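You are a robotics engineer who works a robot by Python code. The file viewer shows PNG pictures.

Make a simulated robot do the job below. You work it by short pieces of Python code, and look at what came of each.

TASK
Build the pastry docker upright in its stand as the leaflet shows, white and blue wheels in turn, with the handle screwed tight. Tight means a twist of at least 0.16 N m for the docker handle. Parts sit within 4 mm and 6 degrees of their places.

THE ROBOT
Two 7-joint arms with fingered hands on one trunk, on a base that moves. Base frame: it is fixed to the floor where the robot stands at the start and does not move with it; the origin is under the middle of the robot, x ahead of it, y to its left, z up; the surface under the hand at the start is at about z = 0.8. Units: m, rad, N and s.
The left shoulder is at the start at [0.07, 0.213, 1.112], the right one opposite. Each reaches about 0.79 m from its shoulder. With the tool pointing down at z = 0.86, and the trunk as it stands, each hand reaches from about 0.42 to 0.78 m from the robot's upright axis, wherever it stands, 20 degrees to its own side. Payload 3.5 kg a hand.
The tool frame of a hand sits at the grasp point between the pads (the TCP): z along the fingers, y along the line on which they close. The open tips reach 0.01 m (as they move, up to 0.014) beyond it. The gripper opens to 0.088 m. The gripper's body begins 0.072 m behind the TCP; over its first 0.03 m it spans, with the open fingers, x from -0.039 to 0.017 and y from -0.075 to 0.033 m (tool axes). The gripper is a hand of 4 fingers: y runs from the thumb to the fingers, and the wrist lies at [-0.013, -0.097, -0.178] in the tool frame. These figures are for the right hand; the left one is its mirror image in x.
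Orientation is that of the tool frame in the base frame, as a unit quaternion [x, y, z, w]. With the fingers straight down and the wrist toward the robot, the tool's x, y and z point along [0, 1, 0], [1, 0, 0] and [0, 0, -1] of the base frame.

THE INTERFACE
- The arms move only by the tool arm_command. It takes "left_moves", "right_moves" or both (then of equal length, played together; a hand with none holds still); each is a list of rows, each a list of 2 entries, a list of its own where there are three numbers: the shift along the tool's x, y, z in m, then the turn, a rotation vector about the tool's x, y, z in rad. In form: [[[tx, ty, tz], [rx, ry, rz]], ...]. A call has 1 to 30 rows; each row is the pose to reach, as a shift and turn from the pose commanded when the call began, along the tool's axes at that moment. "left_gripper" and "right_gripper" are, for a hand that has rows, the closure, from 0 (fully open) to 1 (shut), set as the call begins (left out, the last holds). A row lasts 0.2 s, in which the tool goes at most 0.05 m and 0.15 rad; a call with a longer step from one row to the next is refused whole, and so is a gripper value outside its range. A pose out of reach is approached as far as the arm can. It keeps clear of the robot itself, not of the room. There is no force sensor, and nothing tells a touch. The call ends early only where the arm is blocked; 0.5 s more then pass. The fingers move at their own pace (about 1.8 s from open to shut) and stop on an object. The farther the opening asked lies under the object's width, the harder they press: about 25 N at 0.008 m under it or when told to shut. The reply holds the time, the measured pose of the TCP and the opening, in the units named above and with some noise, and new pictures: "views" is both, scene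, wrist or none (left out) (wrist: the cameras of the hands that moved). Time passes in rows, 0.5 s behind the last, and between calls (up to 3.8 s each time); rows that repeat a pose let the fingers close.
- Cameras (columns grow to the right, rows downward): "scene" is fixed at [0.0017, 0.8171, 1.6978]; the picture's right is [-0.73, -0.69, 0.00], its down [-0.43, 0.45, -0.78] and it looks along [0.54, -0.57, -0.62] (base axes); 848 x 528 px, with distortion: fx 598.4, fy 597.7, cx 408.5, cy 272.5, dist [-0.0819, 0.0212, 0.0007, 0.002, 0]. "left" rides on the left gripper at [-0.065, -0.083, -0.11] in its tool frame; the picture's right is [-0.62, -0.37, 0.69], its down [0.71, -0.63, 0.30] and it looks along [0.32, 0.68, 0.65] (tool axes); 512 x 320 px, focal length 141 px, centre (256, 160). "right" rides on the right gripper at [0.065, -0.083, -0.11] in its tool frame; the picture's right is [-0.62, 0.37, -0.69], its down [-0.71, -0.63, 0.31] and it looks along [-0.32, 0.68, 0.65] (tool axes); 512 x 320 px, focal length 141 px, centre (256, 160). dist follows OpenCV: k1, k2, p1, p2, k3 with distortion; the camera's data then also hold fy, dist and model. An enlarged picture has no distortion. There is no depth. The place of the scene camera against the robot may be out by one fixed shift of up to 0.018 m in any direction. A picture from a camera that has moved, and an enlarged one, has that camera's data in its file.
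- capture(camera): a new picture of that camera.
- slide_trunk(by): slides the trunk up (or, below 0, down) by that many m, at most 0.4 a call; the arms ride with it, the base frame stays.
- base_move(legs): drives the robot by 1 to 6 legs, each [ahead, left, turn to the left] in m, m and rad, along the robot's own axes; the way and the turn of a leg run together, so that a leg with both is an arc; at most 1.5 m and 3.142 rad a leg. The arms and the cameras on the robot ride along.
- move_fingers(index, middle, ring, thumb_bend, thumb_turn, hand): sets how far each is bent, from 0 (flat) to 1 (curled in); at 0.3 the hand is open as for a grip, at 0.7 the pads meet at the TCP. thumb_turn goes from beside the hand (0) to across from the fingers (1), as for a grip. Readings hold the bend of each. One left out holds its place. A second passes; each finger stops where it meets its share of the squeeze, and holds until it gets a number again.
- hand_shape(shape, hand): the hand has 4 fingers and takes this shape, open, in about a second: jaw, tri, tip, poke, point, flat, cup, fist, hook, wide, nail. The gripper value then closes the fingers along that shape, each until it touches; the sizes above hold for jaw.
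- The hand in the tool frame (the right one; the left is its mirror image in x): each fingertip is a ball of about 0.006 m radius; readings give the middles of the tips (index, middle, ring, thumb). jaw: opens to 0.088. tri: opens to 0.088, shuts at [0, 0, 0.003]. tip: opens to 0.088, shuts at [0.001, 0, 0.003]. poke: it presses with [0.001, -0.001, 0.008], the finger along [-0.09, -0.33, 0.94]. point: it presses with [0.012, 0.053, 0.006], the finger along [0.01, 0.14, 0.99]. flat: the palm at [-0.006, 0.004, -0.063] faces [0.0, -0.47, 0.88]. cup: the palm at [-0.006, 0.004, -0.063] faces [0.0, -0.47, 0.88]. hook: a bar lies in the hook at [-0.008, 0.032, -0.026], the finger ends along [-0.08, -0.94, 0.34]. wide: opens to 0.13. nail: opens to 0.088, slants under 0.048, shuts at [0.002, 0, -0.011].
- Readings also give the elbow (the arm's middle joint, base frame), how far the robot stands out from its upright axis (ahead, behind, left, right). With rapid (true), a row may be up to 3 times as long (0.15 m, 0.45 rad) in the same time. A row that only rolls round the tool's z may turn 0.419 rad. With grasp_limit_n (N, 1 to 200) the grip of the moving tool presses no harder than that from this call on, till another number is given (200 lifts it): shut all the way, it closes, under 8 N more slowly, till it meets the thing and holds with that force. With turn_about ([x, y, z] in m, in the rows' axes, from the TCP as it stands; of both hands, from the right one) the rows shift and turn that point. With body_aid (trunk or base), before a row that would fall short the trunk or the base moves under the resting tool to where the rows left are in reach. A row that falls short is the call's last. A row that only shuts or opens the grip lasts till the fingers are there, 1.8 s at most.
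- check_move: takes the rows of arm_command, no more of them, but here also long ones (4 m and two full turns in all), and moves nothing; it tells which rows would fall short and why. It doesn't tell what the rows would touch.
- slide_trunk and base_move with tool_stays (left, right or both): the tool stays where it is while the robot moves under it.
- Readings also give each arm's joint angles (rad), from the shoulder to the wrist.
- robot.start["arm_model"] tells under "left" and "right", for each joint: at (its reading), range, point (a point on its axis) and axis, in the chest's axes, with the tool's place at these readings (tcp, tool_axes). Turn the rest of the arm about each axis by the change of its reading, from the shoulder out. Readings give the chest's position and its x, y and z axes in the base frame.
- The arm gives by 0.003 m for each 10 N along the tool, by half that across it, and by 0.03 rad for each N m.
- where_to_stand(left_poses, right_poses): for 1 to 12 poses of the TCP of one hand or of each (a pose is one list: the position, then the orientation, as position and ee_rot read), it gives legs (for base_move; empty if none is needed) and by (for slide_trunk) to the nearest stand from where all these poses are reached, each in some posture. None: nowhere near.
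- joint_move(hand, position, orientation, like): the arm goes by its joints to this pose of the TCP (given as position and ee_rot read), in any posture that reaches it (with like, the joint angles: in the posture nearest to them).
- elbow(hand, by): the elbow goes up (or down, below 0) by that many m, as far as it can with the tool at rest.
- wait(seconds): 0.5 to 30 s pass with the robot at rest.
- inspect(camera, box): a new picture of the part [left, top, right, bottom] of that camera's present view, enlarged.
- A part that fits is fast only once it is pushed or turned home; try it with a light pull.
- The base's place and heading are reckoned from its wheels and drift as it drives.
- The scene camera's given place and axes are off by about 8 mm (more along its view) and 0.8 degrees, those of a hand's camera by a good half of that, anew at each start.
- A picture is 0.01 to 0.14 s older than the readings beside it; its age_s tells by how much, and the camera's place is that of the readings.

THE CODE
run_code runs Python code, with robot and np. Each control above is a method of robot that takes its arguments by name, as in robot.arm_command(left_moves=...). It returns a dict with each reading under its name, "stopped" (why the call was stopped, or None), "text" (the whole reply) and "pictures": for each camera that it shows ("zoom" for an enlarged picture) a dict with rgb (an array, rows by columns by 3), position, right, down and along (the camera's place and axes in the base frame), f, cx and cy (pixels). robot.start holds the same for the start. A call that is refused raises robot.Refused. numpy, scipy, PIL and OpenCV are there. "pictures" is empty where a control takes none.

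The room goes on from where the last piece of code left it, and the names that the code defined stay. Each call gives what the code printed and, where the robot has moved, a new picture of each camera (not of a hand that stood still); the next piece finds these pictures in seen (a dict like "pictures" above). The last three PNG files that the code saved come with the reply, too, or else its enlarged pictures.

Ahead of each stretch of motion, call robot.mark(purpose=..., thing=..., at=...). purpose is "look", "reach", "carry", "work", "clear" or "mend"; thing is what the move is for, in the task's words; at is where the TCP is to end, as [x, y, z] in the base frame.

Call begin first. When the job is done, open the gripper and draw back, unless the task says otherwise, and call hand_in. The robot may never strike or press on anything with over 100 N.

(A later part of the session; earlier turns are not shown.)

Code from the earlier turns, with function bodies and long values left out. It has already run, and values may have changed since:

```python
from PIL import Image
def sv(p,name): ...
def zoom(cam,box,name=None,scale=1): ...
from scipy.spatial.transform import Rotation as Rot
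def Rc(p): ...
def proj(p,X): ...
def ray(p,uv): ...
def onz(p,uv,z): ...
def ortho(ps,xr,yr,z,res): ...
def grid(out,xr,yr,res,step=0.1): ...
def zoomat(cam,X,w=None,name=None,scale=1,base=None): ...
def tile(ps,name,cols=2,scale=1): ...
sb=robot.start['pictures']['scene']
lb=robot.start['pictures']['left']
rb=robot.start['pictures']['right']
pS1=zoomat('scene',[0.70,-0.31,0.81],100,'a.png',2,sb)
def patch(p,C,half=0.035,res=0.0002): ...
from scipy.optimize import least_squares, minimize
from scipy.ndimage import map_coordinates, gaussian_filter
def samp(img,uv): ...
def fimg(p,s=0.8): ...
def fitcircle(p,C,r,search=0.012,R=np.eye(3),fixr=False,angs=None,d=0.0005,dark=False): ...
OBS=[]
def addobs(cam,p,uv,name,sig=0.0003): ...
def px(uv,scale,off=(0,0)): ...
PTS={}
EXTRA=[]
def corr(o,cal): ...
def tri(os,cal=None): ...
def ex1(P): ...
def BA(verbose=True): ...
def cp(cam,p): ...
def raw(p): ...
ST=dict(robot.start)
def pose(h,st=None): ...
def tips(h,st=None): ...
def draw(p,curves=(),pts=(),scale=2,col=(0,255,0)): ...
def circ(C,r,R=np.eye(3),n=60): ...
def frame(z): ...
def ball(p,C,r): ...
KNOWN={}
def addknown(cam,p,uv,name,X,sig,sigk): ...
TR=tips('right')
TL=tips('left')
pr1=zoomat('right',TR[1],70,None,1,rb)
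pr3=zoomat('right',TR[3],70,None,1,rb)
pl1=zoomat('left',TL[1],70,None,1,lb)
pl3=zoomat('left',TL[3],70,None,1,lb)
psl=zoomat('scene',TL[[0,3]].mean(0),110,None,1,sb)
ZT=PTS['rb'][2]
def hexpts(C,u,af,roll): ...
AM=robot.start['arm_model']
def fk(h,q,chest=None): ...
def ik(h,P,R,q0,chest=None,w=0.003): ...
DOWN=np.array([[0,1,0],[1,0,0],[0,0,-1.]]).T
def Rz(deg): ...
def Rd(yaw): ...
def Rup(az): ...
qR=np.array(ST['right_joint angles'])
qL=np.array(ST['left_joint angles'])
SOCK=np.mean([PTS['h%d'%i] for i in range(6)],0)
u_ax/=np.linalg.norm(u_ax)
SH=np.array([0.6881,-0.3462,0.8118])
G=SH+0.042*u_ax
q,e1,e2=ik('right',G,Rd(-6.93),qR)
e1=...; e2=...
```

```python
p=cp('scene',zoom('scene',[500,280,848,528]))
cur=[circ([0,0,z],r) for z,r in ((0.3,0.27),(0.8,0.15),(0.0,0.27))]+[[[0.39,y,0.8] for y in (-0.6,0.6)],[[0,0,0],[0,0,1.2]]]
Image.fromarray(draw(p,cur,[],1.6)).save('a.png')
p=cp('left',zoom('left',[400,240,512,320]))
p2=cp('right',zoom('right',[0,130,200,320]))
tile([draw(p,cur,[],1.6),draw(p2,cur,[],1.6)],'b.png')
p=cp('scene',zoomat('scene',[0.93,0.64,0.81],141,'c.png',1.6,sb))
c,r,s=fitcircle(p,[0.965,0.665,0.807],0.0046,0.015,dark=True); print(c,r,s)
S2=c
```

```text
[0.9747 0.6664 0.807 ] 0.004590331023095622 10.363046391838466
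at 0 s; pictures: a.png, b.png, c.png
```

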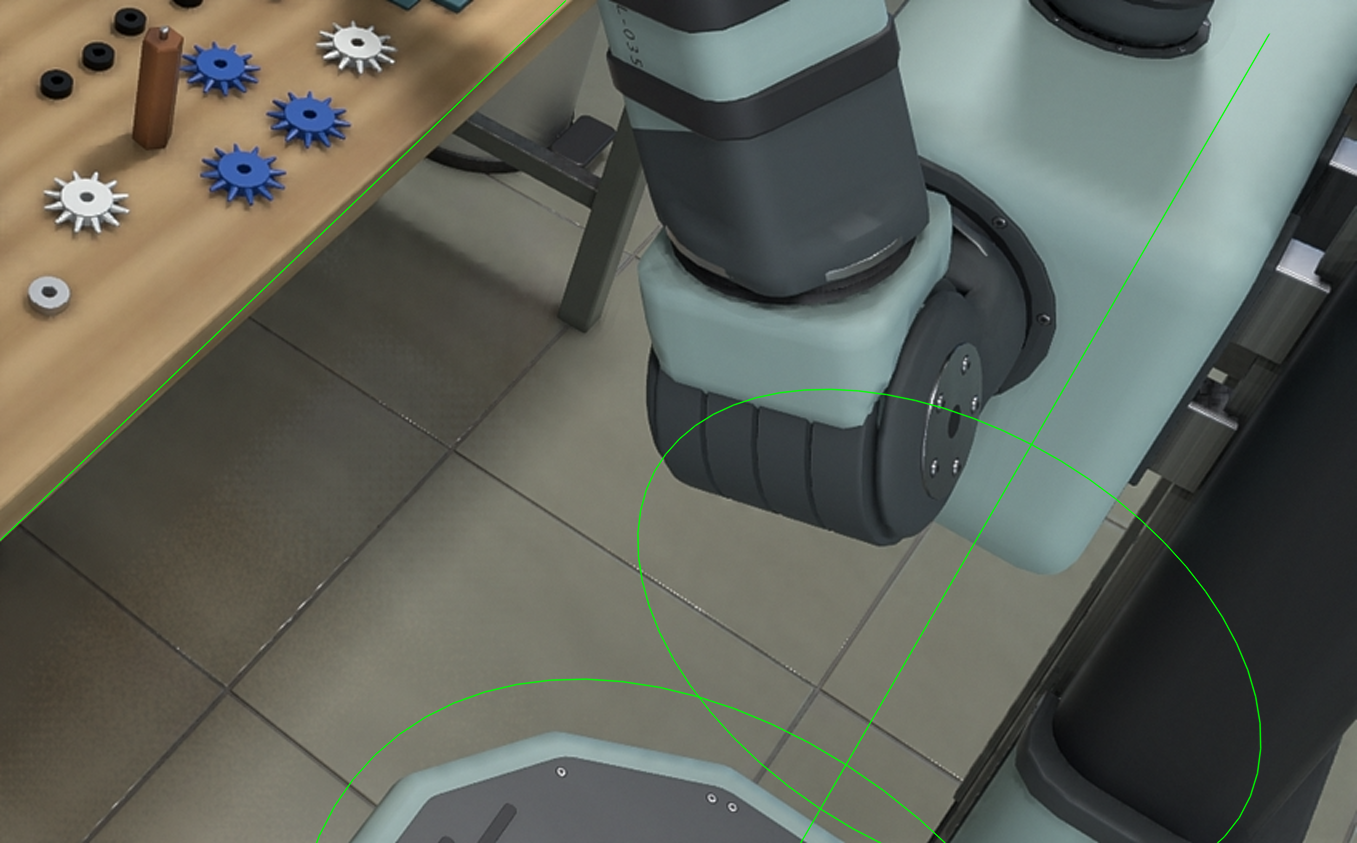

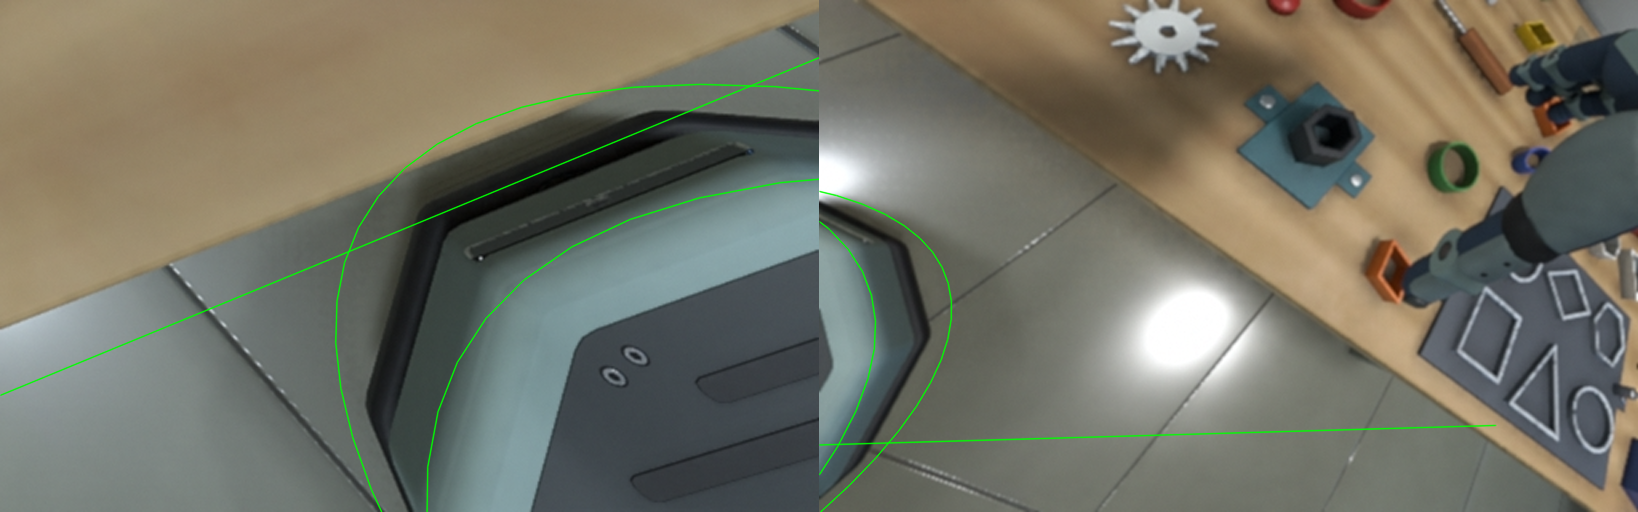

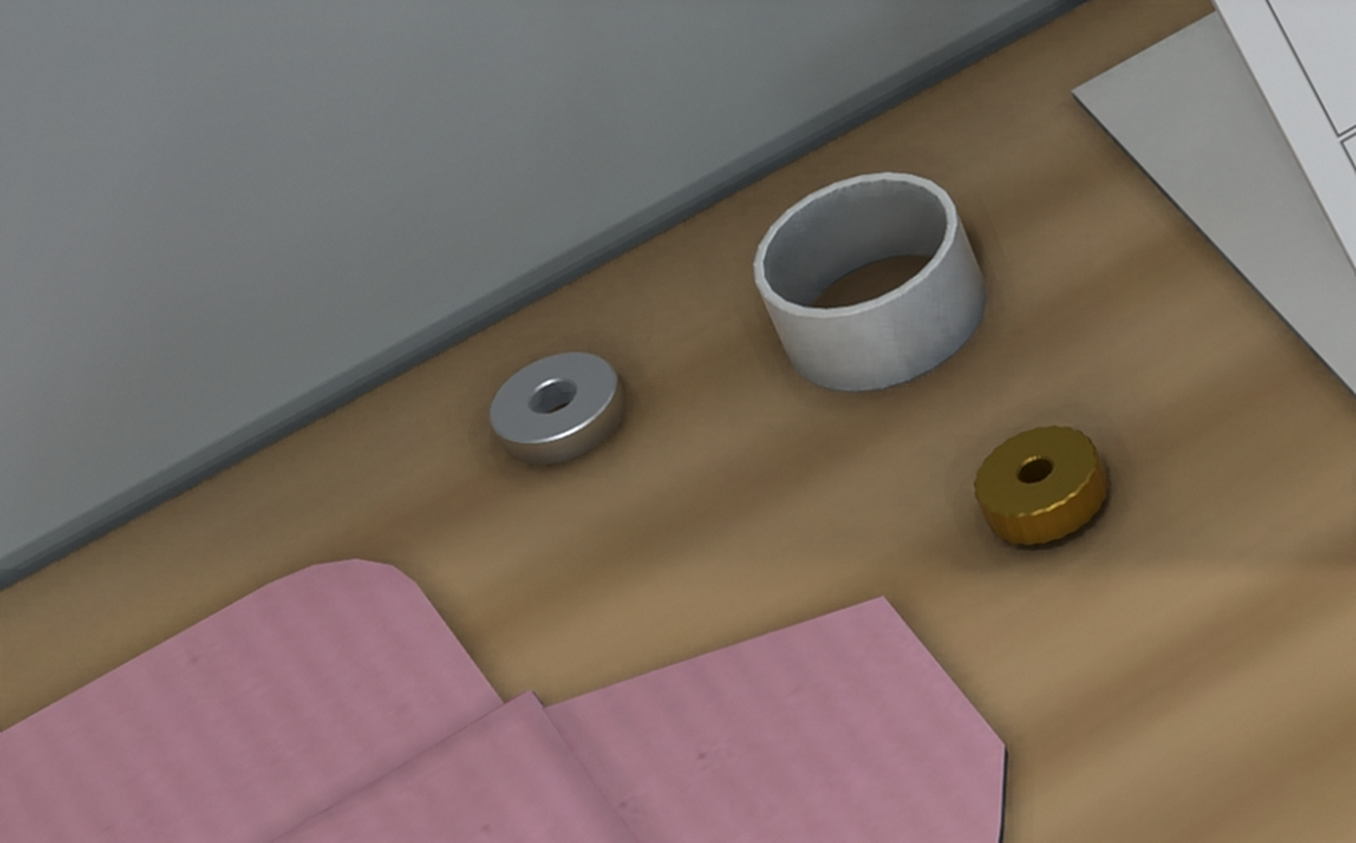

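```python
p=zoomat('scene',[0.69,-0.655,0.805],100,'a.png',1.6,sb)
p=zoomat('right',[0.69,-0.655,0.805],85,'b.png',2,rb)
```

```text
at 0 s; pictures: a.png, b.png
```

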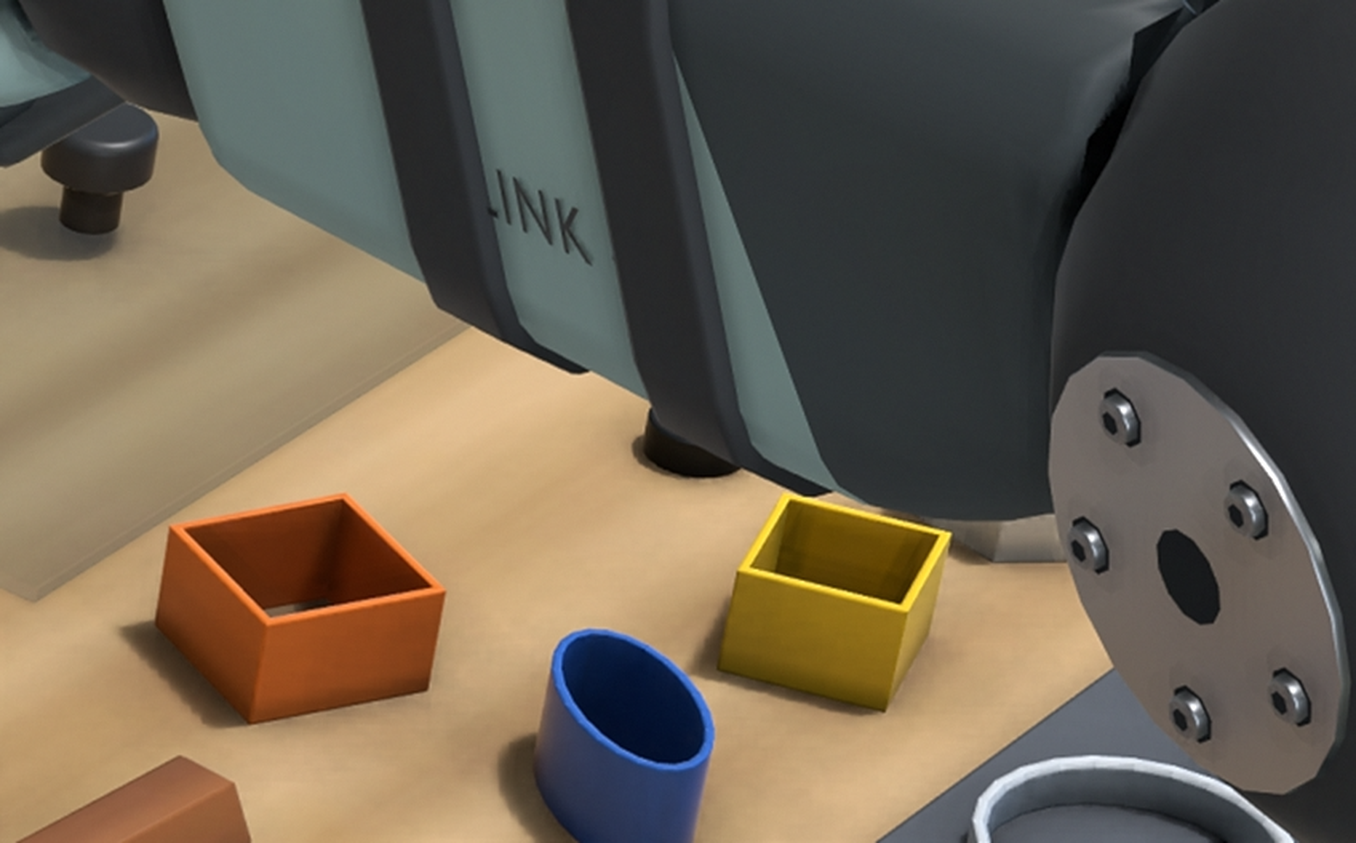

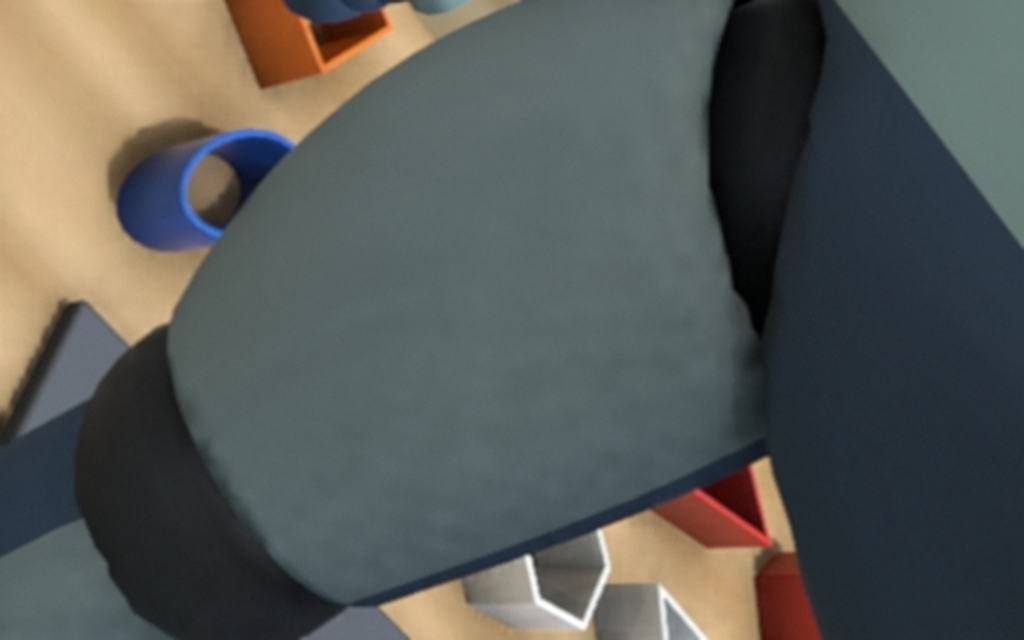

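```python
from scipy.spatial.transform import Slerp
CMD={h:(pose(h)[0].copy(),DOWN.copy()) for h in ('left','right')}
LOG=[]
def upd(r):
    for k,v in r.items():
        if k not in('pictures','text'): ST[k]=v
    LOG.append({k:v for k,v in r.items() if k not in('pictures',)})
def path(start,wps,vmax=0.044,wmax=0.13,acc=0.3):
    # wps: dicts p, R(optional), v (m per row on the leg into it), r (corner radius)
    P=[np.array(start[0],float)]; Rs=[start[1]]; V=[]; RAD=[0]
    for w in wps:
        P.append(np.array(w['p'],float)); Rs.append(w.get('R',Rs[-1])); V.append(w.get('v',vmax)); RAD.append(w.get('r',0.04))
    n=len(wps); L=[max(np.linalg.norm(P[i+1]-P[i]),0.2*Rot.from_matrix(Rs[i+1]@Rs[i].T).magnitude(),1e-6) for i in range(n)]
    def at(i,t):
        return P[i]+(P[i+1]-P[i])*t, Rot.from_rotvec(Rot.from_matrix(Rs[i+1]@Rs[i].T).as_rotvec()*t).as_matrix()@Rs[i]
    def mix(a,b,t): return a[0]+(b[0]-a[0])*t, Rot.from_rotvec(Rot.from_matrix(b[1]@a[1].T).as_rotvec()*t).as_matrix()@a[1]
    cut=[[0,0] for _ in range(n)]
    for i in range(1,n):
        cut[i-1][1]=min(RAD[i]/L[i-1],0.5 if i>1 else 0.9); cut[i][0]=min(RAD[i]/L[i],0.5 if i<n-1 else 0.9)
    S=[]; 
    for i in range(n):
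        a,b=cut[i]
        for t in np.linspace(a,1-b,40): S.append((*at(i,t),V[i]))
        if i<n-1:
            A=at(i,1-b); B=at(i,1); C=at(i+1,cut[i+1][0])
            for t in np.linspace(0,1,30)[1:-1]: S.append((*mix(mix(A,B,t),mix(B,C,t),t),V[i]+(V[i+1]-V[i])*t))
    Ps=np.array([s[0] for s in S]); Rr=Rot.from_matrix(np.array([s[1] for s in S])); Vs=np.array([s[2] for s in S])
    dp=np.linalg.norm(np.diff(Ps,axis=0),axis=1); da=(Rr[1:]*Rr[:-1].inv()).magnitude()
    ds=np.maximum(np.maximum(dp/vmax,da/wmax),1e-9)
    lim=np.minimum(1,Vs/vmax); lim[1:]=np.where(da/wmax>dp/vmax,np.minimum(1,np.maximum(lim[1:],da/wmax/np.maximum(dp/Vs[1:],1e-9))),lim[1:])
    v=lim.copy(); v[0]=0.03; v[-1]=0.02
    for i in range(1,len(v)): v[i]=min(v[i],np.sqrt(v[i-1]**2+2*acc*ds[i-1]))
    for i in range(len(v)-2,-1,-1): v[i]=min(v[i],np.sqrt(v[i+1]**2+2*acc*ds[i]))
    T=np.concatenate([[0],np.cumsum(ds/(0.5*(v[1:]+v[:-1])))]); N=max(1,int(np.ceil(T[-1])))
    ts=np.linspace(0,T[-1],N+1)[1:]; sl=Slerp(T,Rr)
    return [(np.array([np.interp(t,T,Ps[:,k]) for k in range(3)]),sl(min(t,T[-1])).as_matrix()) for t in ts]
def torows(h,poses):
    p0,R0=CMD[h]
    return [[(R0.T@(p-p0)).tolist(),Rot.from_matrix(R0.T@R).as_rotvec().tolist()] for p,R in poses]
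def report(h):
    p,R=pose(h); c=CMD[h]
    print(h,'t',ST['time_s'],'pos',p,'err mm',np.round((p-c[0])*1e3,1),'rot mrad',np.round(Rot.from_matrix(R@c[1].T).as_rotvec()*1e3,1),'w',ST[h+'_gripper_width'],'chest z',ST['chest position'][2])
    print('  q',ST[h+'_joint angles'],'tips',ST[h+'_fingertips'])
def run(left=None,right=None,lg=None,rg=None,**kw):
    tr={h:t for h,t in (('left',left),('right',right)) if t is not None}
    n=max(len(t) for t in tr.values())
    for h in tr: tr[h]=list(tr[h])+[tr[h][-1]]*(n-len(tr[h]))
    nch=(n+29)//30; size=(n+nch-1)//nch
    for k in range(0,n,size):
        a=dict(kw)
        for h in tr: a[h+'_moves']=torows(h,tr[h][k:k+size])
        if k==0:
            if lg is not None: a['left_gripper']=lg
            if rg is not None: a['right_gripper']=rg
        r=robot.arm_command(**a); upd(r)
        for h in tr: CMD[h]=tr[h][k:k+size][-1]
        if r['stopped']: print('STOPPED',r['stopped'],r['text']); break
    for h in tr: report(h)
    return r
def check(h,poses):
    if len(poses)>30: poses=[poses[int(round(i))] for i in np.linspace(0,len(poses)-1,30)]
    r=robot.check_move(**{h+'_moves':torows(h,poses)}); print(r['text']); return r
RG=Rd(-6.93)
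tr=path(CMD['right'],[dict(p=[0.66,-0.308,0.93],R=RG,r=0.08),dict(p=[G[0],G[1],0.85],v=0.03)])
print(len(tr)); check('right',tr)
```

```text
11
every row is in reach
right fingertips at the last pose, as now bent (base frame): [[0.741, -0.303, 0.849], [0.741, -0.317, 0.848], [0.739, -0.331, 0.851], [0.642, -0.296, 0.85]]
at 0 s; pictures: scene
```

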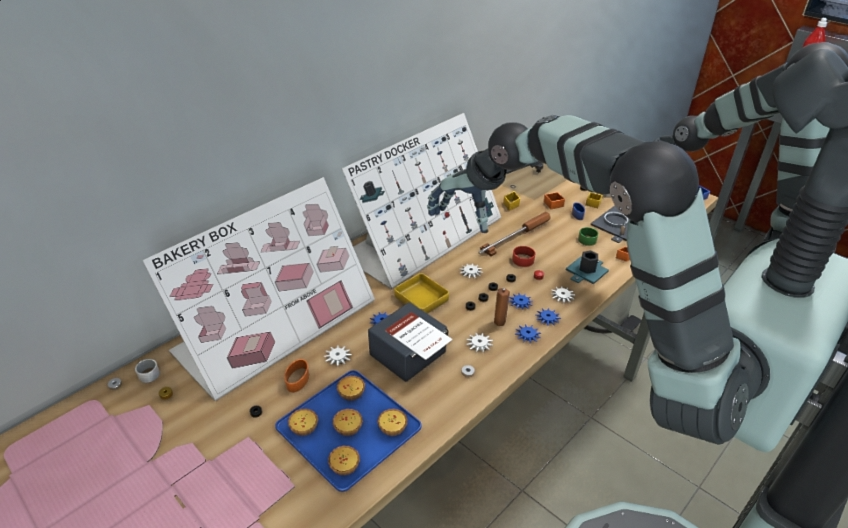

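```python
robot.mark(purpose='reach',thing='docker axle with its handle',at=G.tolist())
r=robot.hand_shape(shape='tri',hand='right'); upd(r); report('right')
r=run(right=tr,rg=0.70)
print(r['text'])
```

```text
right t 0.9 pos [ 0.4397 -0.3385  1.0175] err mm [0.3 0.2 0.2] rot mrad [0.  0.  1.4] w 0.0861 chest z 1.1119
  q [2.943, 0.068, -0.569, 2.213, -0.379, -0.14, -0.389] tips [[0.0065, 0.0491, 0.0013], [-0.0075, 0.0495, 0.0033], [-0.0217, -0.0061, -0.0433], [-0.0005, -0.05, 0.0014]]
right t 4.2 pos [ 0.691  -0.302   0.8521] err mm [-2.2  2.5  2.1] rot mrad [0.  0.  0.6] w 0.0266 chest z 1.1123
  q [1.955, 0.086, -0.234, 1.084, -0.182, -0.216, 0.113] tips [[0.007, 0.0189, 0.0036], [-0.0071, 0.0192, 0.0034], [-0.0212, -0.006, -0.0476], [0.0002, -0.0195, 0.0017]]
time_s: 4.2
left_position: [0.5509, 0.1117, 1.1214]
left_ee_rot: [0.708, 0.707, -0.001, -0.001]
left_gripper_width: 0.0878
left_shape: jaw
left_bend: [0.3, 0.3, 0.3, 0.3, 0.97]
left_fingertips: [[-0.0052, 0.0489, 0.0017], [0.009, 0.0496, 0.0033], [0.0228, 0.0499, 0.0003], [-0.0003, -0.0497, 0.0014]]
left_joint angles: [2.793, 0.103, 0.508, 1.667, 0.545, -0.49, -0.063]
left_elbow: [0.1946, 0.2308, 1.3832]
right_position: [0.691, -0.302, 0.8521]
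right_ee_rot: [0.748, 0.663, 0.0, 0.0]
right_gripper_width: 0.0266
right_shape: tri
right_bend: [0.58, 0.58, 0.95, 0.58, 1.0]
right_fingertips: [[0.007, 0.0189, 0.0036], [-0.0071, 0.0192, 0.0034], [-0.0212, -0.006, -0.0476], [0.0002, -0.0195, 0.0017]]
right_joint angles: [1.955, 0.086, -0.234, 1.084, -0.182, -0.216, 0.113]
right_elbow: [0.3518, -0.2436, 1.1962]
right joints allow a turn about the tool's z of: [1.047, -0.698]
trunk travel left (down, up): [-0.675, 0.165]
robot x, y, heading: [-0.0003, -0.0015, -0.002]
stands out: [0.741, 0.265, 0.291, 0.344]
chest position: [0.0044, -0.0003, 1.1123]
chest axes: [[1.0, 0.0, -0.0036], [0.0, 1.0, 0.0005], [0.0036, -0.0005, 1.0]]
at 4 s; pictures: scene, right
```

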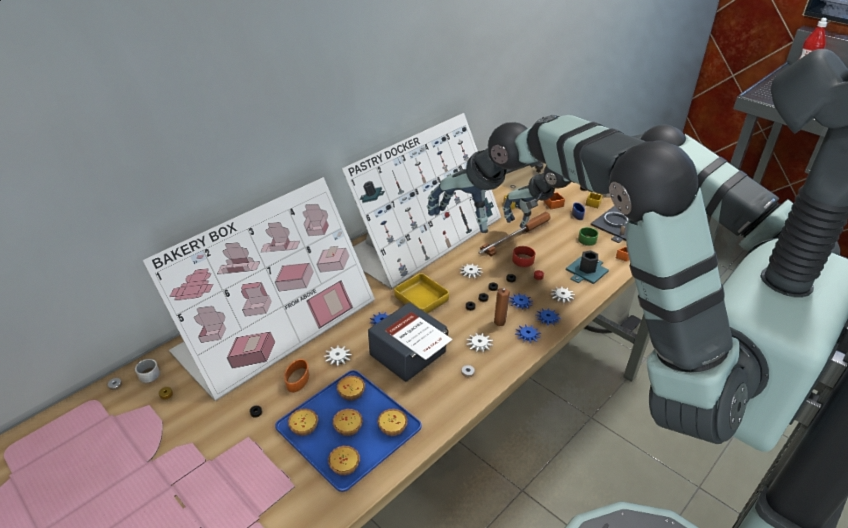

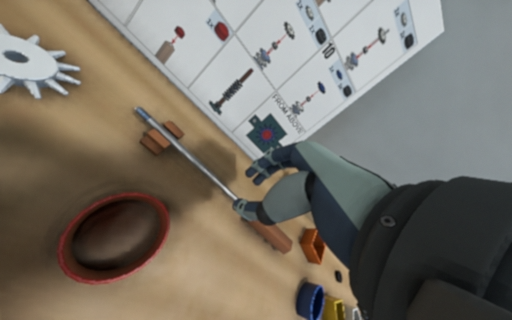

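```python
CAMT={}
for h in('left','right'):
    p,R=pose(h,robot.start); b=robot.start['pictures'][h]; print(h,R.T@(b['position']-p)); 
CAMT={'right':np.array([0.065,-0.083,-0.11]),'left':np.array([-0.065,-0.083,-0.11])}
p,R=pose('right'); b=seen['right']; print(R.T@(b['position']-p), b['position'])
b=robot.capture(camera='right')['pictures']['right']; print(b['position'])
def Zm(cam,X,w=None):
    return cp(cam,zoomat(cam,X,w))
T=tips('right')
a1=Zm('right',PTS['rt'],100); a2=Zm('right',T[[0,1,3]].mean(0),90); a3=Zm('right',PTS['w3'],120); a4=Zm('right',[0.69,-0.655,0.805],50)
rod=[PTS['tip'],SH,SH-0.087*u_ax]
tile([draw(a1,[rod],[PTS['rb'],PTS['rt'],PTS['tip']],1.6),draw(a2,[rod]+[ball(a2,t,0.006) for t in T],[],1.6),draw(a3,[circ(PTS['w3'],0.0046)],[],1.6),draw(a4,[circ([0.69,-0.655,0.809],0.011)],[],1.6)],'a.png')
a5=Zm('scene',T[[0,1,3]].mean(0)-[0,0,0.01],80)
Image.fromarray(draw(a5,[rod]+[ball(a5,t,0.006) for t in T],[],1.6)).save('b.png')
```

```text
left [-0.0664 -0.083  -0.1098]
right [ 0.0659 -0.0823 -0.111 ]
[ 0.0647 -0.083  -0.1108] [ 0.6164 -0.2278  0.9629]
[ 0.6164 -0.2278  0.9629]
at 4 s; pictures: a.png, b.png
```

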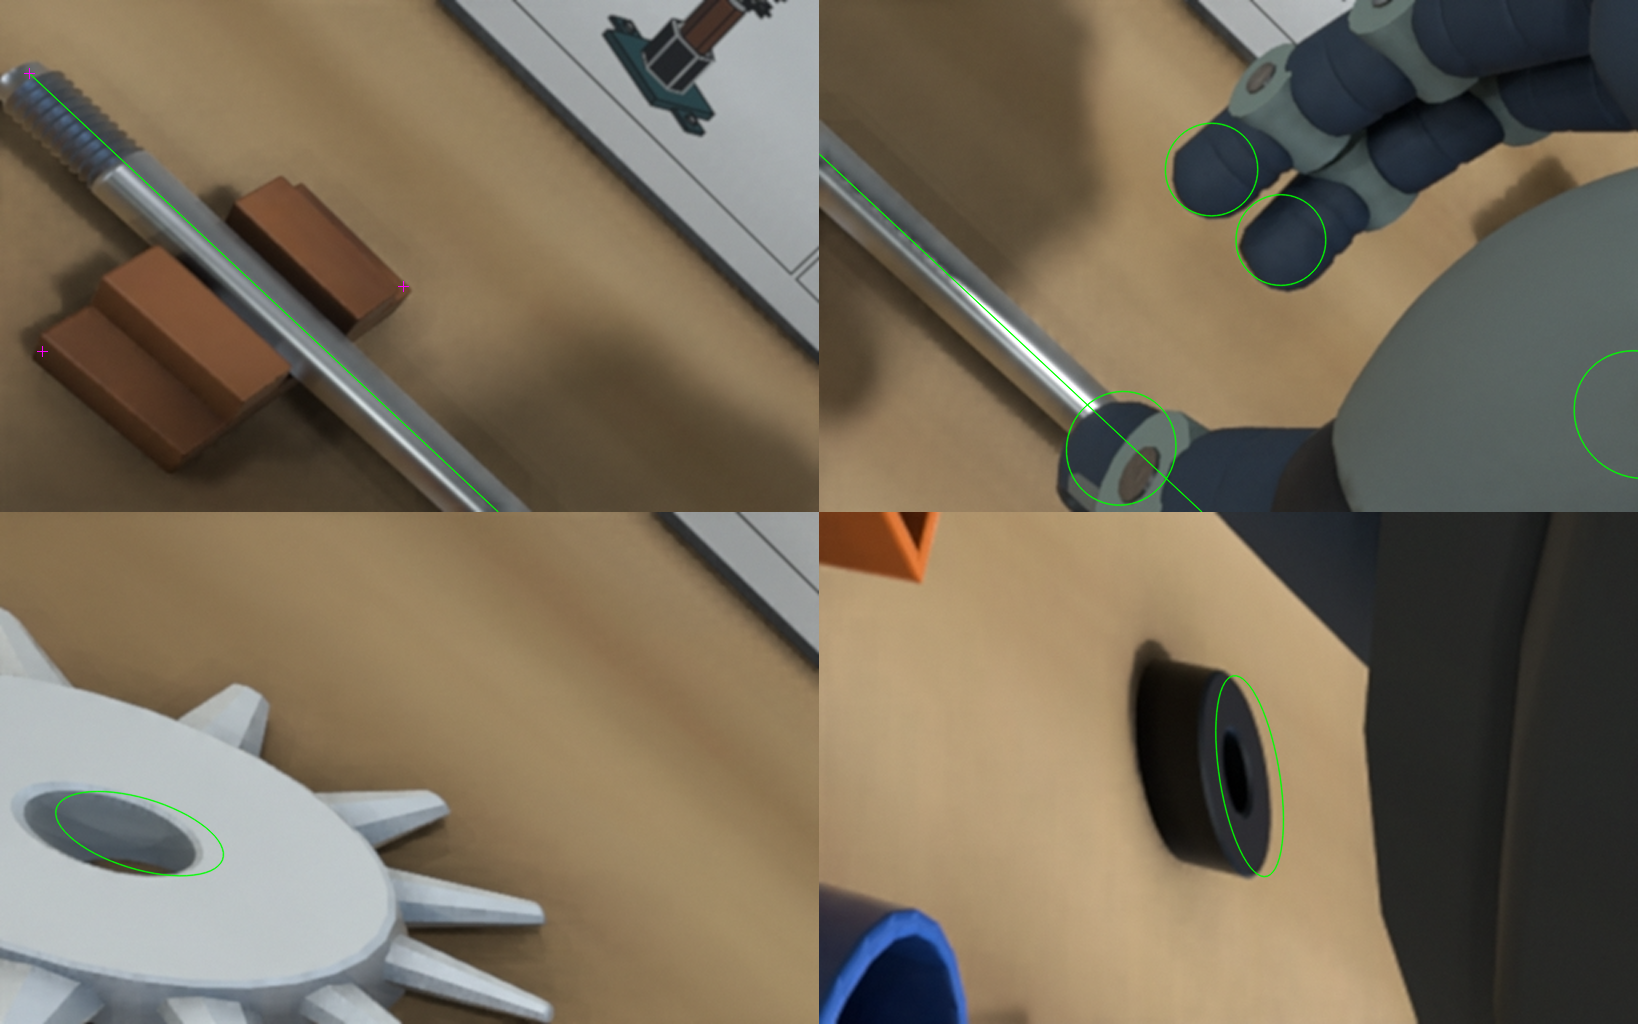

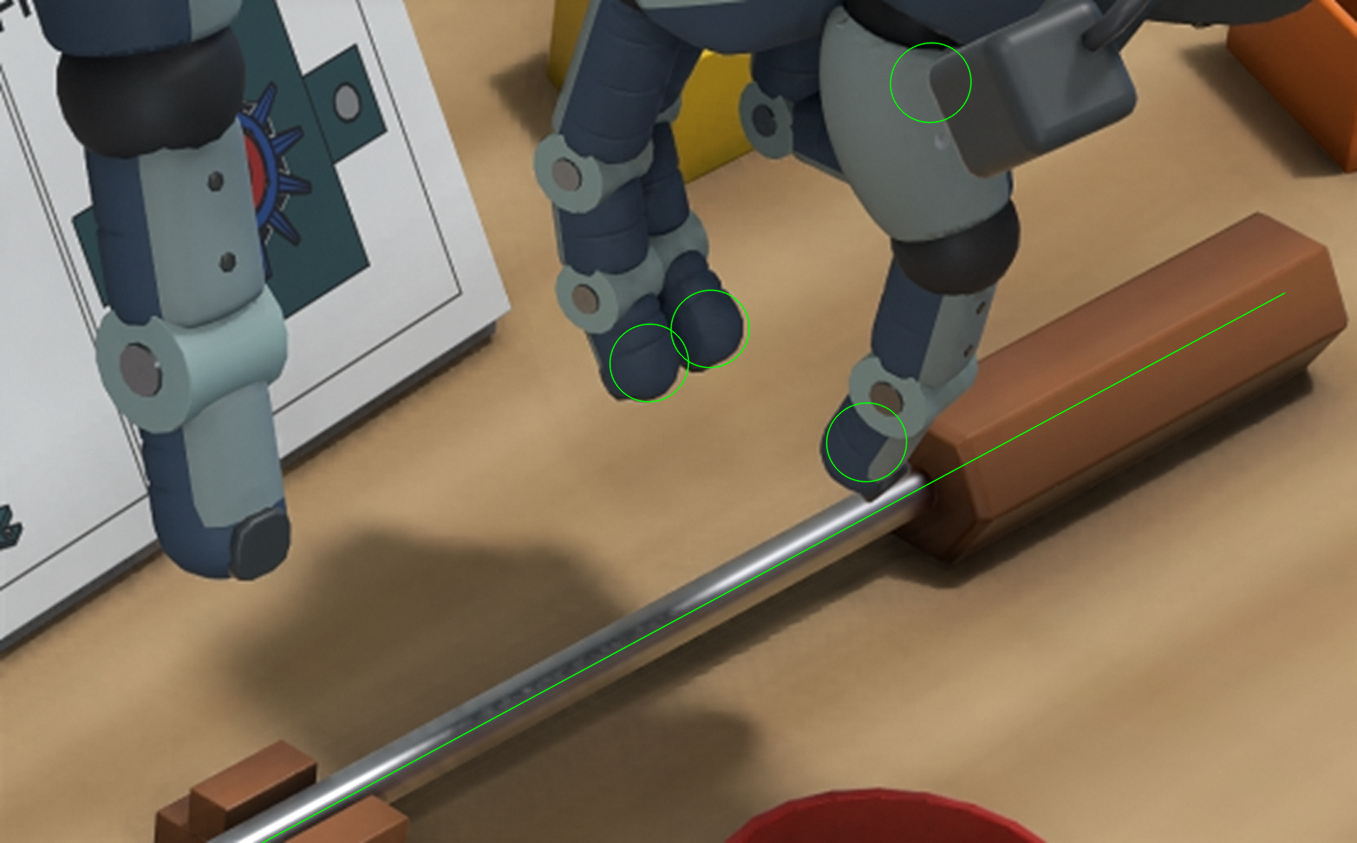

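```python
c,r,s=fitcircle(a3,PTS['w3'],0.0046,0.004,dark=True); print(c,r); addobs('right',a3,proj(a3,c),'w3')
addobs('right',a1,px((33,358),1.6),'rb',0.0004)
addobs('right',a1,px((400,285),1.6),'rt',0.0007)
for i,uv,uv2 in ((0,(1217,174),(645,362)),(1,(1284,246),(704,329))):
    addknown('right',a2,px(uv,1.6,(819,0)),'Rg%d'%i,T[i],0.0004,0.0006); addobs('scene',a5,px(uv2,1.6),'Rg%d'%i,0.0004)
NOI=(0.0004,0.001)
BA()
c,r,s=fitcircle(cp('right',raw(a4)),[0.69,-0.655,0.809],0.0046,0.01,dark=True); print('k7',c,r); K7=c
# rod centre line from both cameras
def rodplane(p,A,B,half=0.008,n=12,r=0.004):
    img=fimg(p); out=[]
    for t in np.linspace(0,1,n):
        X=A+(B-A)*t; w=np.cross(B-A,X-p['position']); w/=np.linalg.norm(w)
        uv=proj(p,X); H,W=img.shape[:2]
        if not(10<uv[0]<W-10 and 10<uv[1]<H-10): continue
        s=np.arange(-half,half,0.00005); prof=samp(img,proj(p,X+np.outer(s,w)))
        chroma=(prof[:,0]-prof[:,2])/(prof.sum(1)+20)
        g=np.gradient(gaussian_filter(chroma,2)); k=int(round(2*r/0.00005))
        sc=-g[:-k]+g[k:]; j=np.argmax(sc); out.append((X+w*(s[j]+r),s[j]+r,sc[j]))
    return out
for p in (cp('right',raw(a1)),cp('right',raw(a2)),cp('scene',pS1)):
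    o=rodplane(p,SH+0.03*u_ax,SH+0.12*u_ax); print([round(x[1]*1e3,1) for x in o])
```

```text
[ 0.6824 -0.1087  0.8089] 0.004660718592030939
scene [-2.2 -2.3 -5.7] [ 0.03 -0.25  0.31] sd [1.7 1.7 2.7] [0.08 0.08 0.11]
left [-1.6  0.7  5.3] [-0.5   0.44 -0.34] sd [0.7 0.8 1. ] [0.16 0.12 0.1 ]
right [ 3.3 -3.1 -3.3] [ 0.   -0.38  0.34] sd [0.6 0.6 0.9] [0.12 0.14 0.12]
w1 [ 0.4707 -0.1843  0.81  ] sd [0.6 0.7 0.7] res [0.1 0.1]
w2 [0.5151 0.0702 0.8101] sd [0.8 0.6 0.7] res [0.1 0.1]
w3 [ 0.6829 -0.1088  0.8102] sd [0.6 0.6 0.7] res [0.1 0.1 0.1 0.2]
w4 [0.7052 0.3003 0.8101] sd [1.1 1.  0.7] res [0.1 0.1]
b1 [ 0.5285 -0.0987  0.81  ] sd [0.6 0.6 0.7] res [0.  0.1 0.1]
b2 [ 0.4537 -0.0967  0.81  ] sd [0.7 0.7 0.7] res [0.1 0. ]
b3 [ 0.4557 -0.0216  0.8102] sd [0.7 0.7 0.7] res [0.1 0.1 0.1]
s1 [0.482  0.1496 0.8082] sd [0.9 0.6 0.8] res [0. 0.]
h0 [ 0.4996 -0.3079  0.8482] sd [0.7 0.7 0.8] res [0.1 0.1]
h1 [ 0.4892 -0.2892  0.8482] sd [0.7 0.7 0.8] res [0.1 0.1]
h2 [ 0.4675 -0.2886  0.8481] sd [0.6 0.7 0.8] res [0.2 0.2]
h3 [ 0.4561 -0.3066  0.8482] sd [0.6 0.7 0.8] res [0.  0.1]
h4 [ 0.4661 -0.3254  0.8483] sd [0.7 0.7 0.8] res [0.2 0.2]
h5 [ 0.4882 -0.3263  0.8482] sd [0.7 0.7 0.8] res [0.  0.1]
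g2 [ 0.4675 -0.2886  0.8084] sd [0.7 0.7 0.9] res [0.  0.1]
g3 [ 0.4561 -0.3066  0.8087] sd [0.7 0.7 1. ] res [0.1 0.2]
sc1 [ 0.4794 -0.2604  0.8068] sd [0.7 0.7 0.9] res [0. 0.]
tip [ 0.7078 -0.1718  0.8128] sd [1.4 1.6 1.8] res [0.1 0.1]
rb [ 0.6854 -0.1938  0.8011] sd [0.7 0.6 0.8] res [0.1 0.1 0.1 0.1]
rt [ 0.716 -0.217  0.816] sd [0.8 0.7 0.8] res [0.1 0.1 0.3 0.7]
pin [ 0.5234 -0.0119  0.8985] sd [0.6 0.7 0.9] res [0. 0.]
Rf0 [ 0.4886 -0.3335  1.0148] sd [0.6 0.5 0.6] res [0.2 0.2]
Rf1 [ 0.4895 -0.3479  1.0136] sd [0.6 0.5 0.6] res [0.1 0.1]
Rf2 [ 0.4891 -0.3614  1.0175] sd [0.6 0.6 0.6] res [0.3 0.3]
Rf3 [ 0.3888 -0.3391  1.0157] sd [0.8 0.8 0.9] res [0.6 0.6]
Lf0 [0.5994 0.1059 1.1193] sd [0.5 0.5 0.5] res [0.2 0.2 0.1]
Lf1 [0.6003 0.1203 1.1179] sd [0.5 0.5 0.5] res [0. 0. 0.]
Lf2 [0.601  0.1341 1.1213] sd [0.5 0.5 0.5] res [0.2 0.2 0.1]
Lf3 [0.5001 0.1113 1.1195] sd [0.7 0.7 0.8] res [1.  1.  0.2]
Rg0 [ 0.7106 -0.2975  0.8487] sd [0.5 0.5 0.5] res [0.2 0.2 0.1]
Rg1 [ 0.7092 -0.3114  0.8487] sd [0.5 0.5 0.5] res [0.1 0.1 0.1]
cost 13.280332661474242 pose noise 0.2 0.31
k7 [ 0.6886 -0.6457  0.809 ] 0.004215967252527053
[np.float64(0.7), np.float64(0.7)]
[np.float64(2.0), np.float64(0.6), np.float64(0.6), np.float64(0.5), np.float64(0.4), np.float64(0.6), np.float64(0.7)]
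[np.float64(0.2), np.float64(0.3), np.float64(0.2), np.float64(0.3), np.float64(0.3), np.float64(0.3), np.float64(0.3), np.float64(0.3), np.float64(0.3), np.float64(0.4), np.float64(0.4), np.float64(0.4)]
at 4 s; pictures: none, as the robot has not moved
```

```python
ZT=0.8008
G=np.array([0.6922,-0.3040,0.8127])
e=pose('right')[0]-CMD['right'][0]
tr=path(CMD['right'],[dict(p=G-e*[0.8,0.8,0.7],v=0.015)])
r=run(right=tr)
print(pose('right')[0]-G)
T=tips('right'); a2=Zm('right',T[[0,1,3]].mean(0),70); a5=Zm('scene',T[[0,1,3]].mean(0),70)
tile([draw(a2,[ball(a2,t,0.006) for t in T],[],1.6),draw(a5,[ball(a5,t,0.006) for t in T],[],1)],'a.png')
```

```text
right t 5.4 pos [ 0.6927 -0.3036  0.8122] err mm [-1.2  2.4  1. ] rot mrad [0.  0.  0.6] w 0.0266 chest z 1.1123
  q [1.848, 0.098, -0.22, 1.009, -0.171, -0.183, 0.115] tips [[0.007, 0.0189, 0.0036], [-0.0071, 0.0192, 0.0034], [-0.0212, -0.006, -0.0476], [0.0002, -0.0195, 0.0017]]
[ 0.0005  0.0004 -0.0005]
at 5 s; pictures: scene, right, a.png
```

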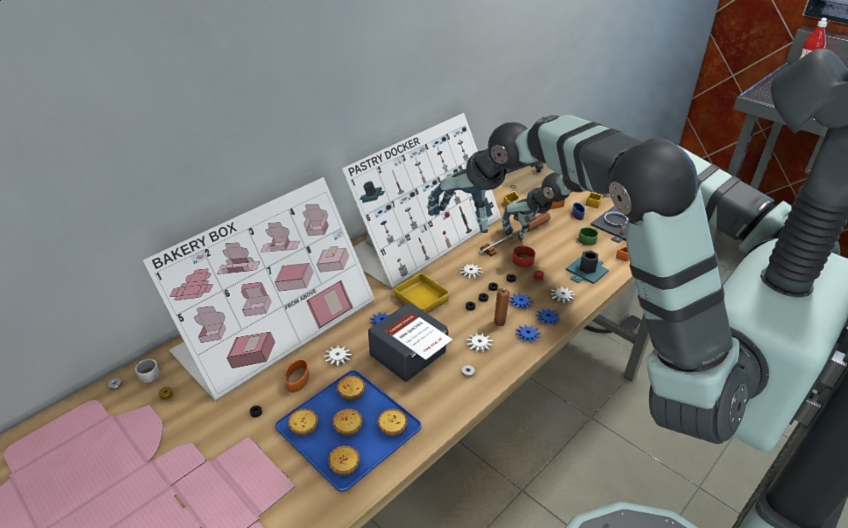

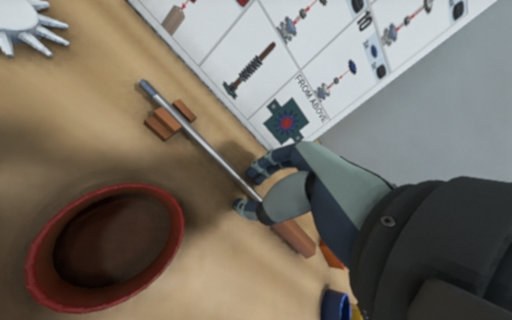

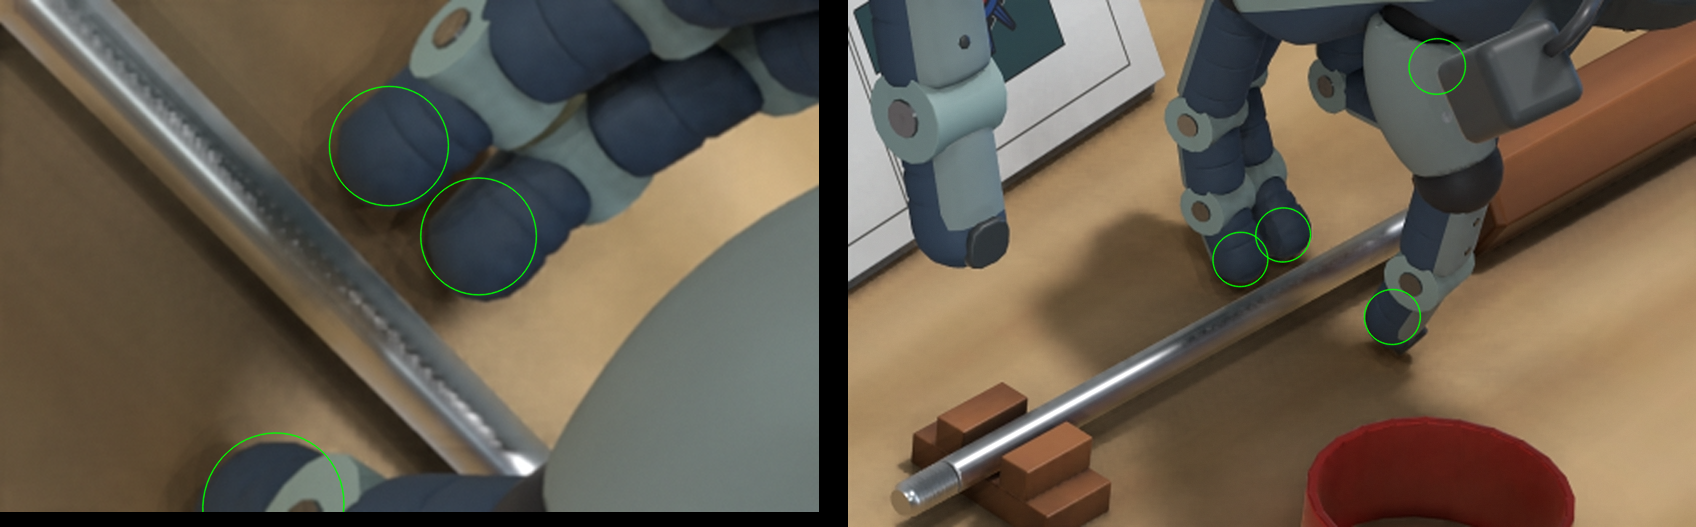

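```python
c=CMD['right']
r=run(right=[(c[0]+[0,0,0.0015],c[1])]*5,rg=1.0)
T=tips('right'); a2=Zm('right',T[[0,1,3]].mean(0),70); a5=Zm('scene',T[[0,1,3]].mean(0),100)
tile([draw(a2,[ball(a2,t,0.006) for t in T]+[rod],[],1.6),draw(a5,[ball(a5,t,0.006) for t in T]+[rod],[],1)],'a.png')
```

```text
right t 6.9 pos [ 0.6934 -0.3038  0.8136] err mm [-0.5  2.2  0.9] rot mrad [0.2 2.8 0.6] w 0.0037 chest z 1.1123
  q [1.852, 0.098, -0.22, 1.011, -0.171, -0.185, 0.115] tips [[0.0078, 0.0047, 0.0023], [-0.007, 0.006, 0.0035], [-0.0205, -0.0062, -0.0478], [0.0, -0.0088, 0.0012]]
at 7 s; pictures: scene, right, a.png
```

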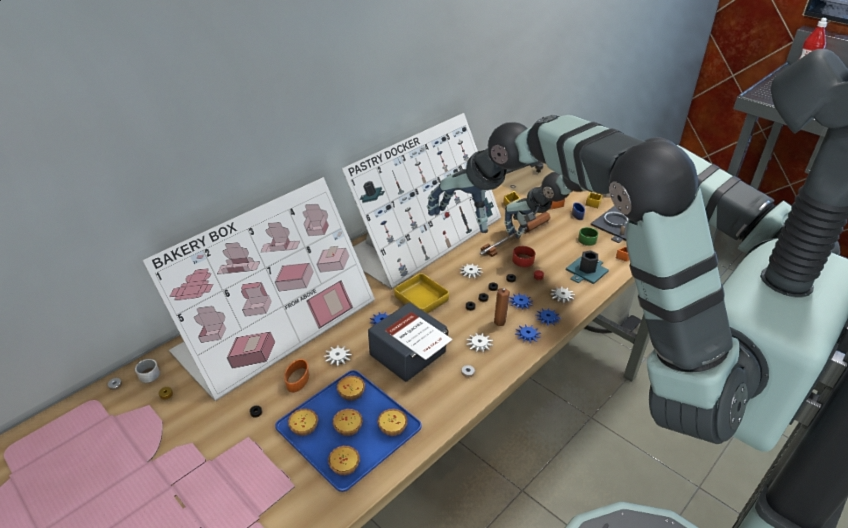

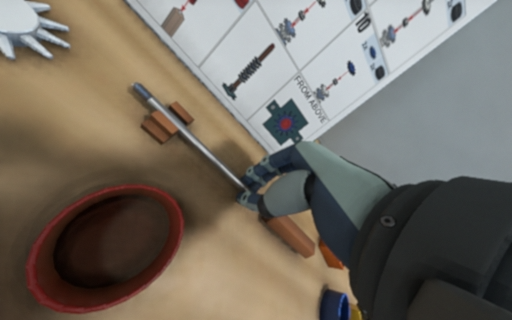

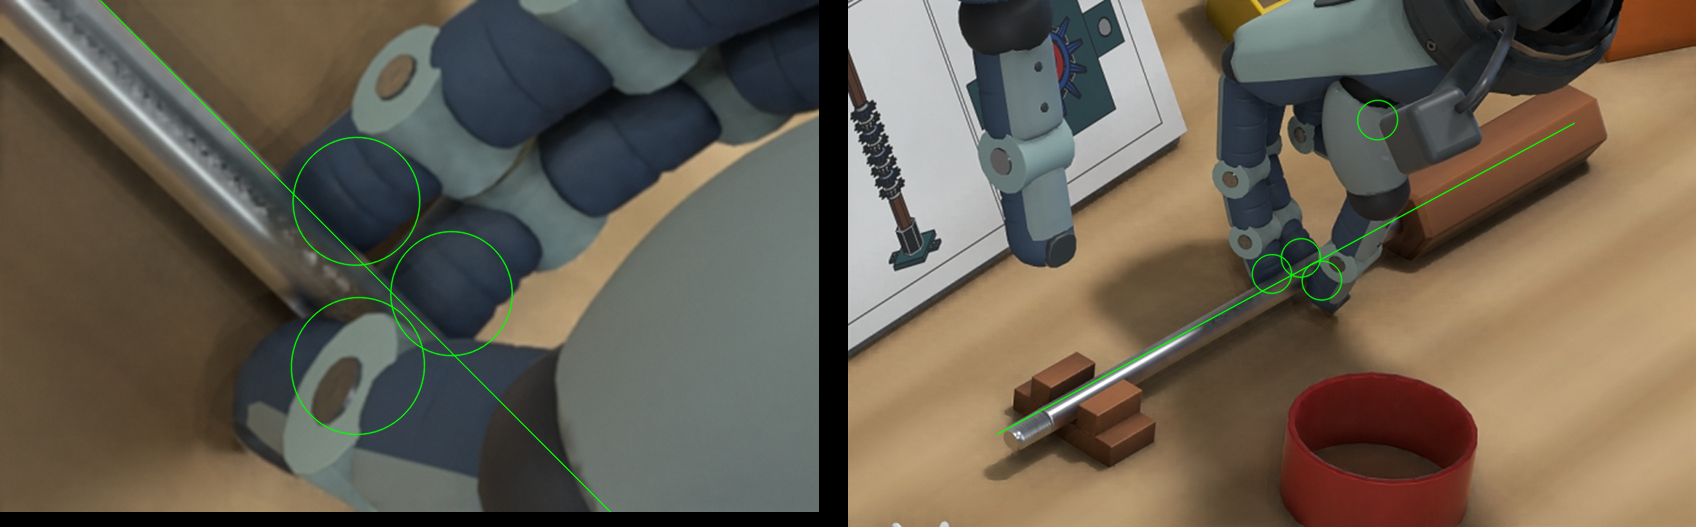

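```python
SOCK=np.mean([PTS['h%d'%i] for i in range(6)],0); print(SOCK)
c=CMD['right']; RU=Rup(-1.8)
rv=Rot.from_matrix(RU@c[1].T).as_rotvec()
Rm=Rot.from_rotvec(rv*0.85).as_matrix()@c[1]
tr=path(c,[dict(p=c[0]+[0,0,0.07],v=0.02,r=0.04),dict(p=[0.52,-0.308,1.02],R=Rm,r=0.05),dict(p=[SOCK[0]+0.003,SOCK[1]-0.001,0.993],R=RU,v=0.02)])
print(len(tr)); print(np.array([p+R@[-0.129,0,0] for p,R in tr])[::2])
r=robot.check_move(right_moves=torows('right',tr[:30])); print(r['text'])
if 'every row is in reach' in r['text']:
    robot.mark(purpose='carry',thing='docker axle with its handle',at=[SOCK[0],SOCK[1],0.937])
    r=run(right=tr)
    P,R=pose('right')
    a1=Zm('scene',SOCK+[0,0,0.035],110); a2=Zm('right',SOCK+[0,0,0.01],85); a3=Zm('scene',P+[0,0,0.08],141); a4=Zm('right',P+[0,0,0.1],170)
    Image.fromarray(draw(a1,[],[],1.8)).save('a.png'); Image.fromarray(draw(a2,[],[],2.5)).save('b.png'); tile([draw(a3,[],[],1),draw(a4,[],[],1.6)],'c.png')
```

```text
[ 0.4778 -0.3073  0.8482]
18
[[ 0.6784 -0.4341  0.8199]
 [ 0.6774 -0.4341  0.8567]
 [ 0.6558 -0.4323  0.878 ]
 [ 0.6258 -0.4234  0.8732]
 [ 0.5963 -0.4073  0.8715]
 [ 0.567  -0.3853  0.8747]
 [ 0.5376 -0.3585  0.8828]
 [ 0.5055 -0.3291  0.8789]
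 [ 0.4839 -0.3109  0.8663]]
every row is in reach
right fingertips at the last pose, as now bent (base frame): [[0.485, -0.304, 1.002], [0.486, -0.304, 0.986], [0.472, -0.354, 0.973], [0.471, -0.304, 0.994]]
right t 11.7 pos [ 0.4788 -0.3069  0.9939] err mm [-2.   1.4  0.9] rot mrad [ 0.  -0.  -4.6] w 0.0001 chest z 1.1124
  q [2.234, 1.208, -0.028, 1.642, -1.077, -0.552, 0.187] tips [[0.0072, -0.0031, 0.0018], [-0.008, -0.0072, -0.0001], [-0.0206, -0.0042, -0.0545], [0.0002, 0.0093, -0.0028]]
at 12 s; pictures: scene, right, a.png, b.png, c.png
```

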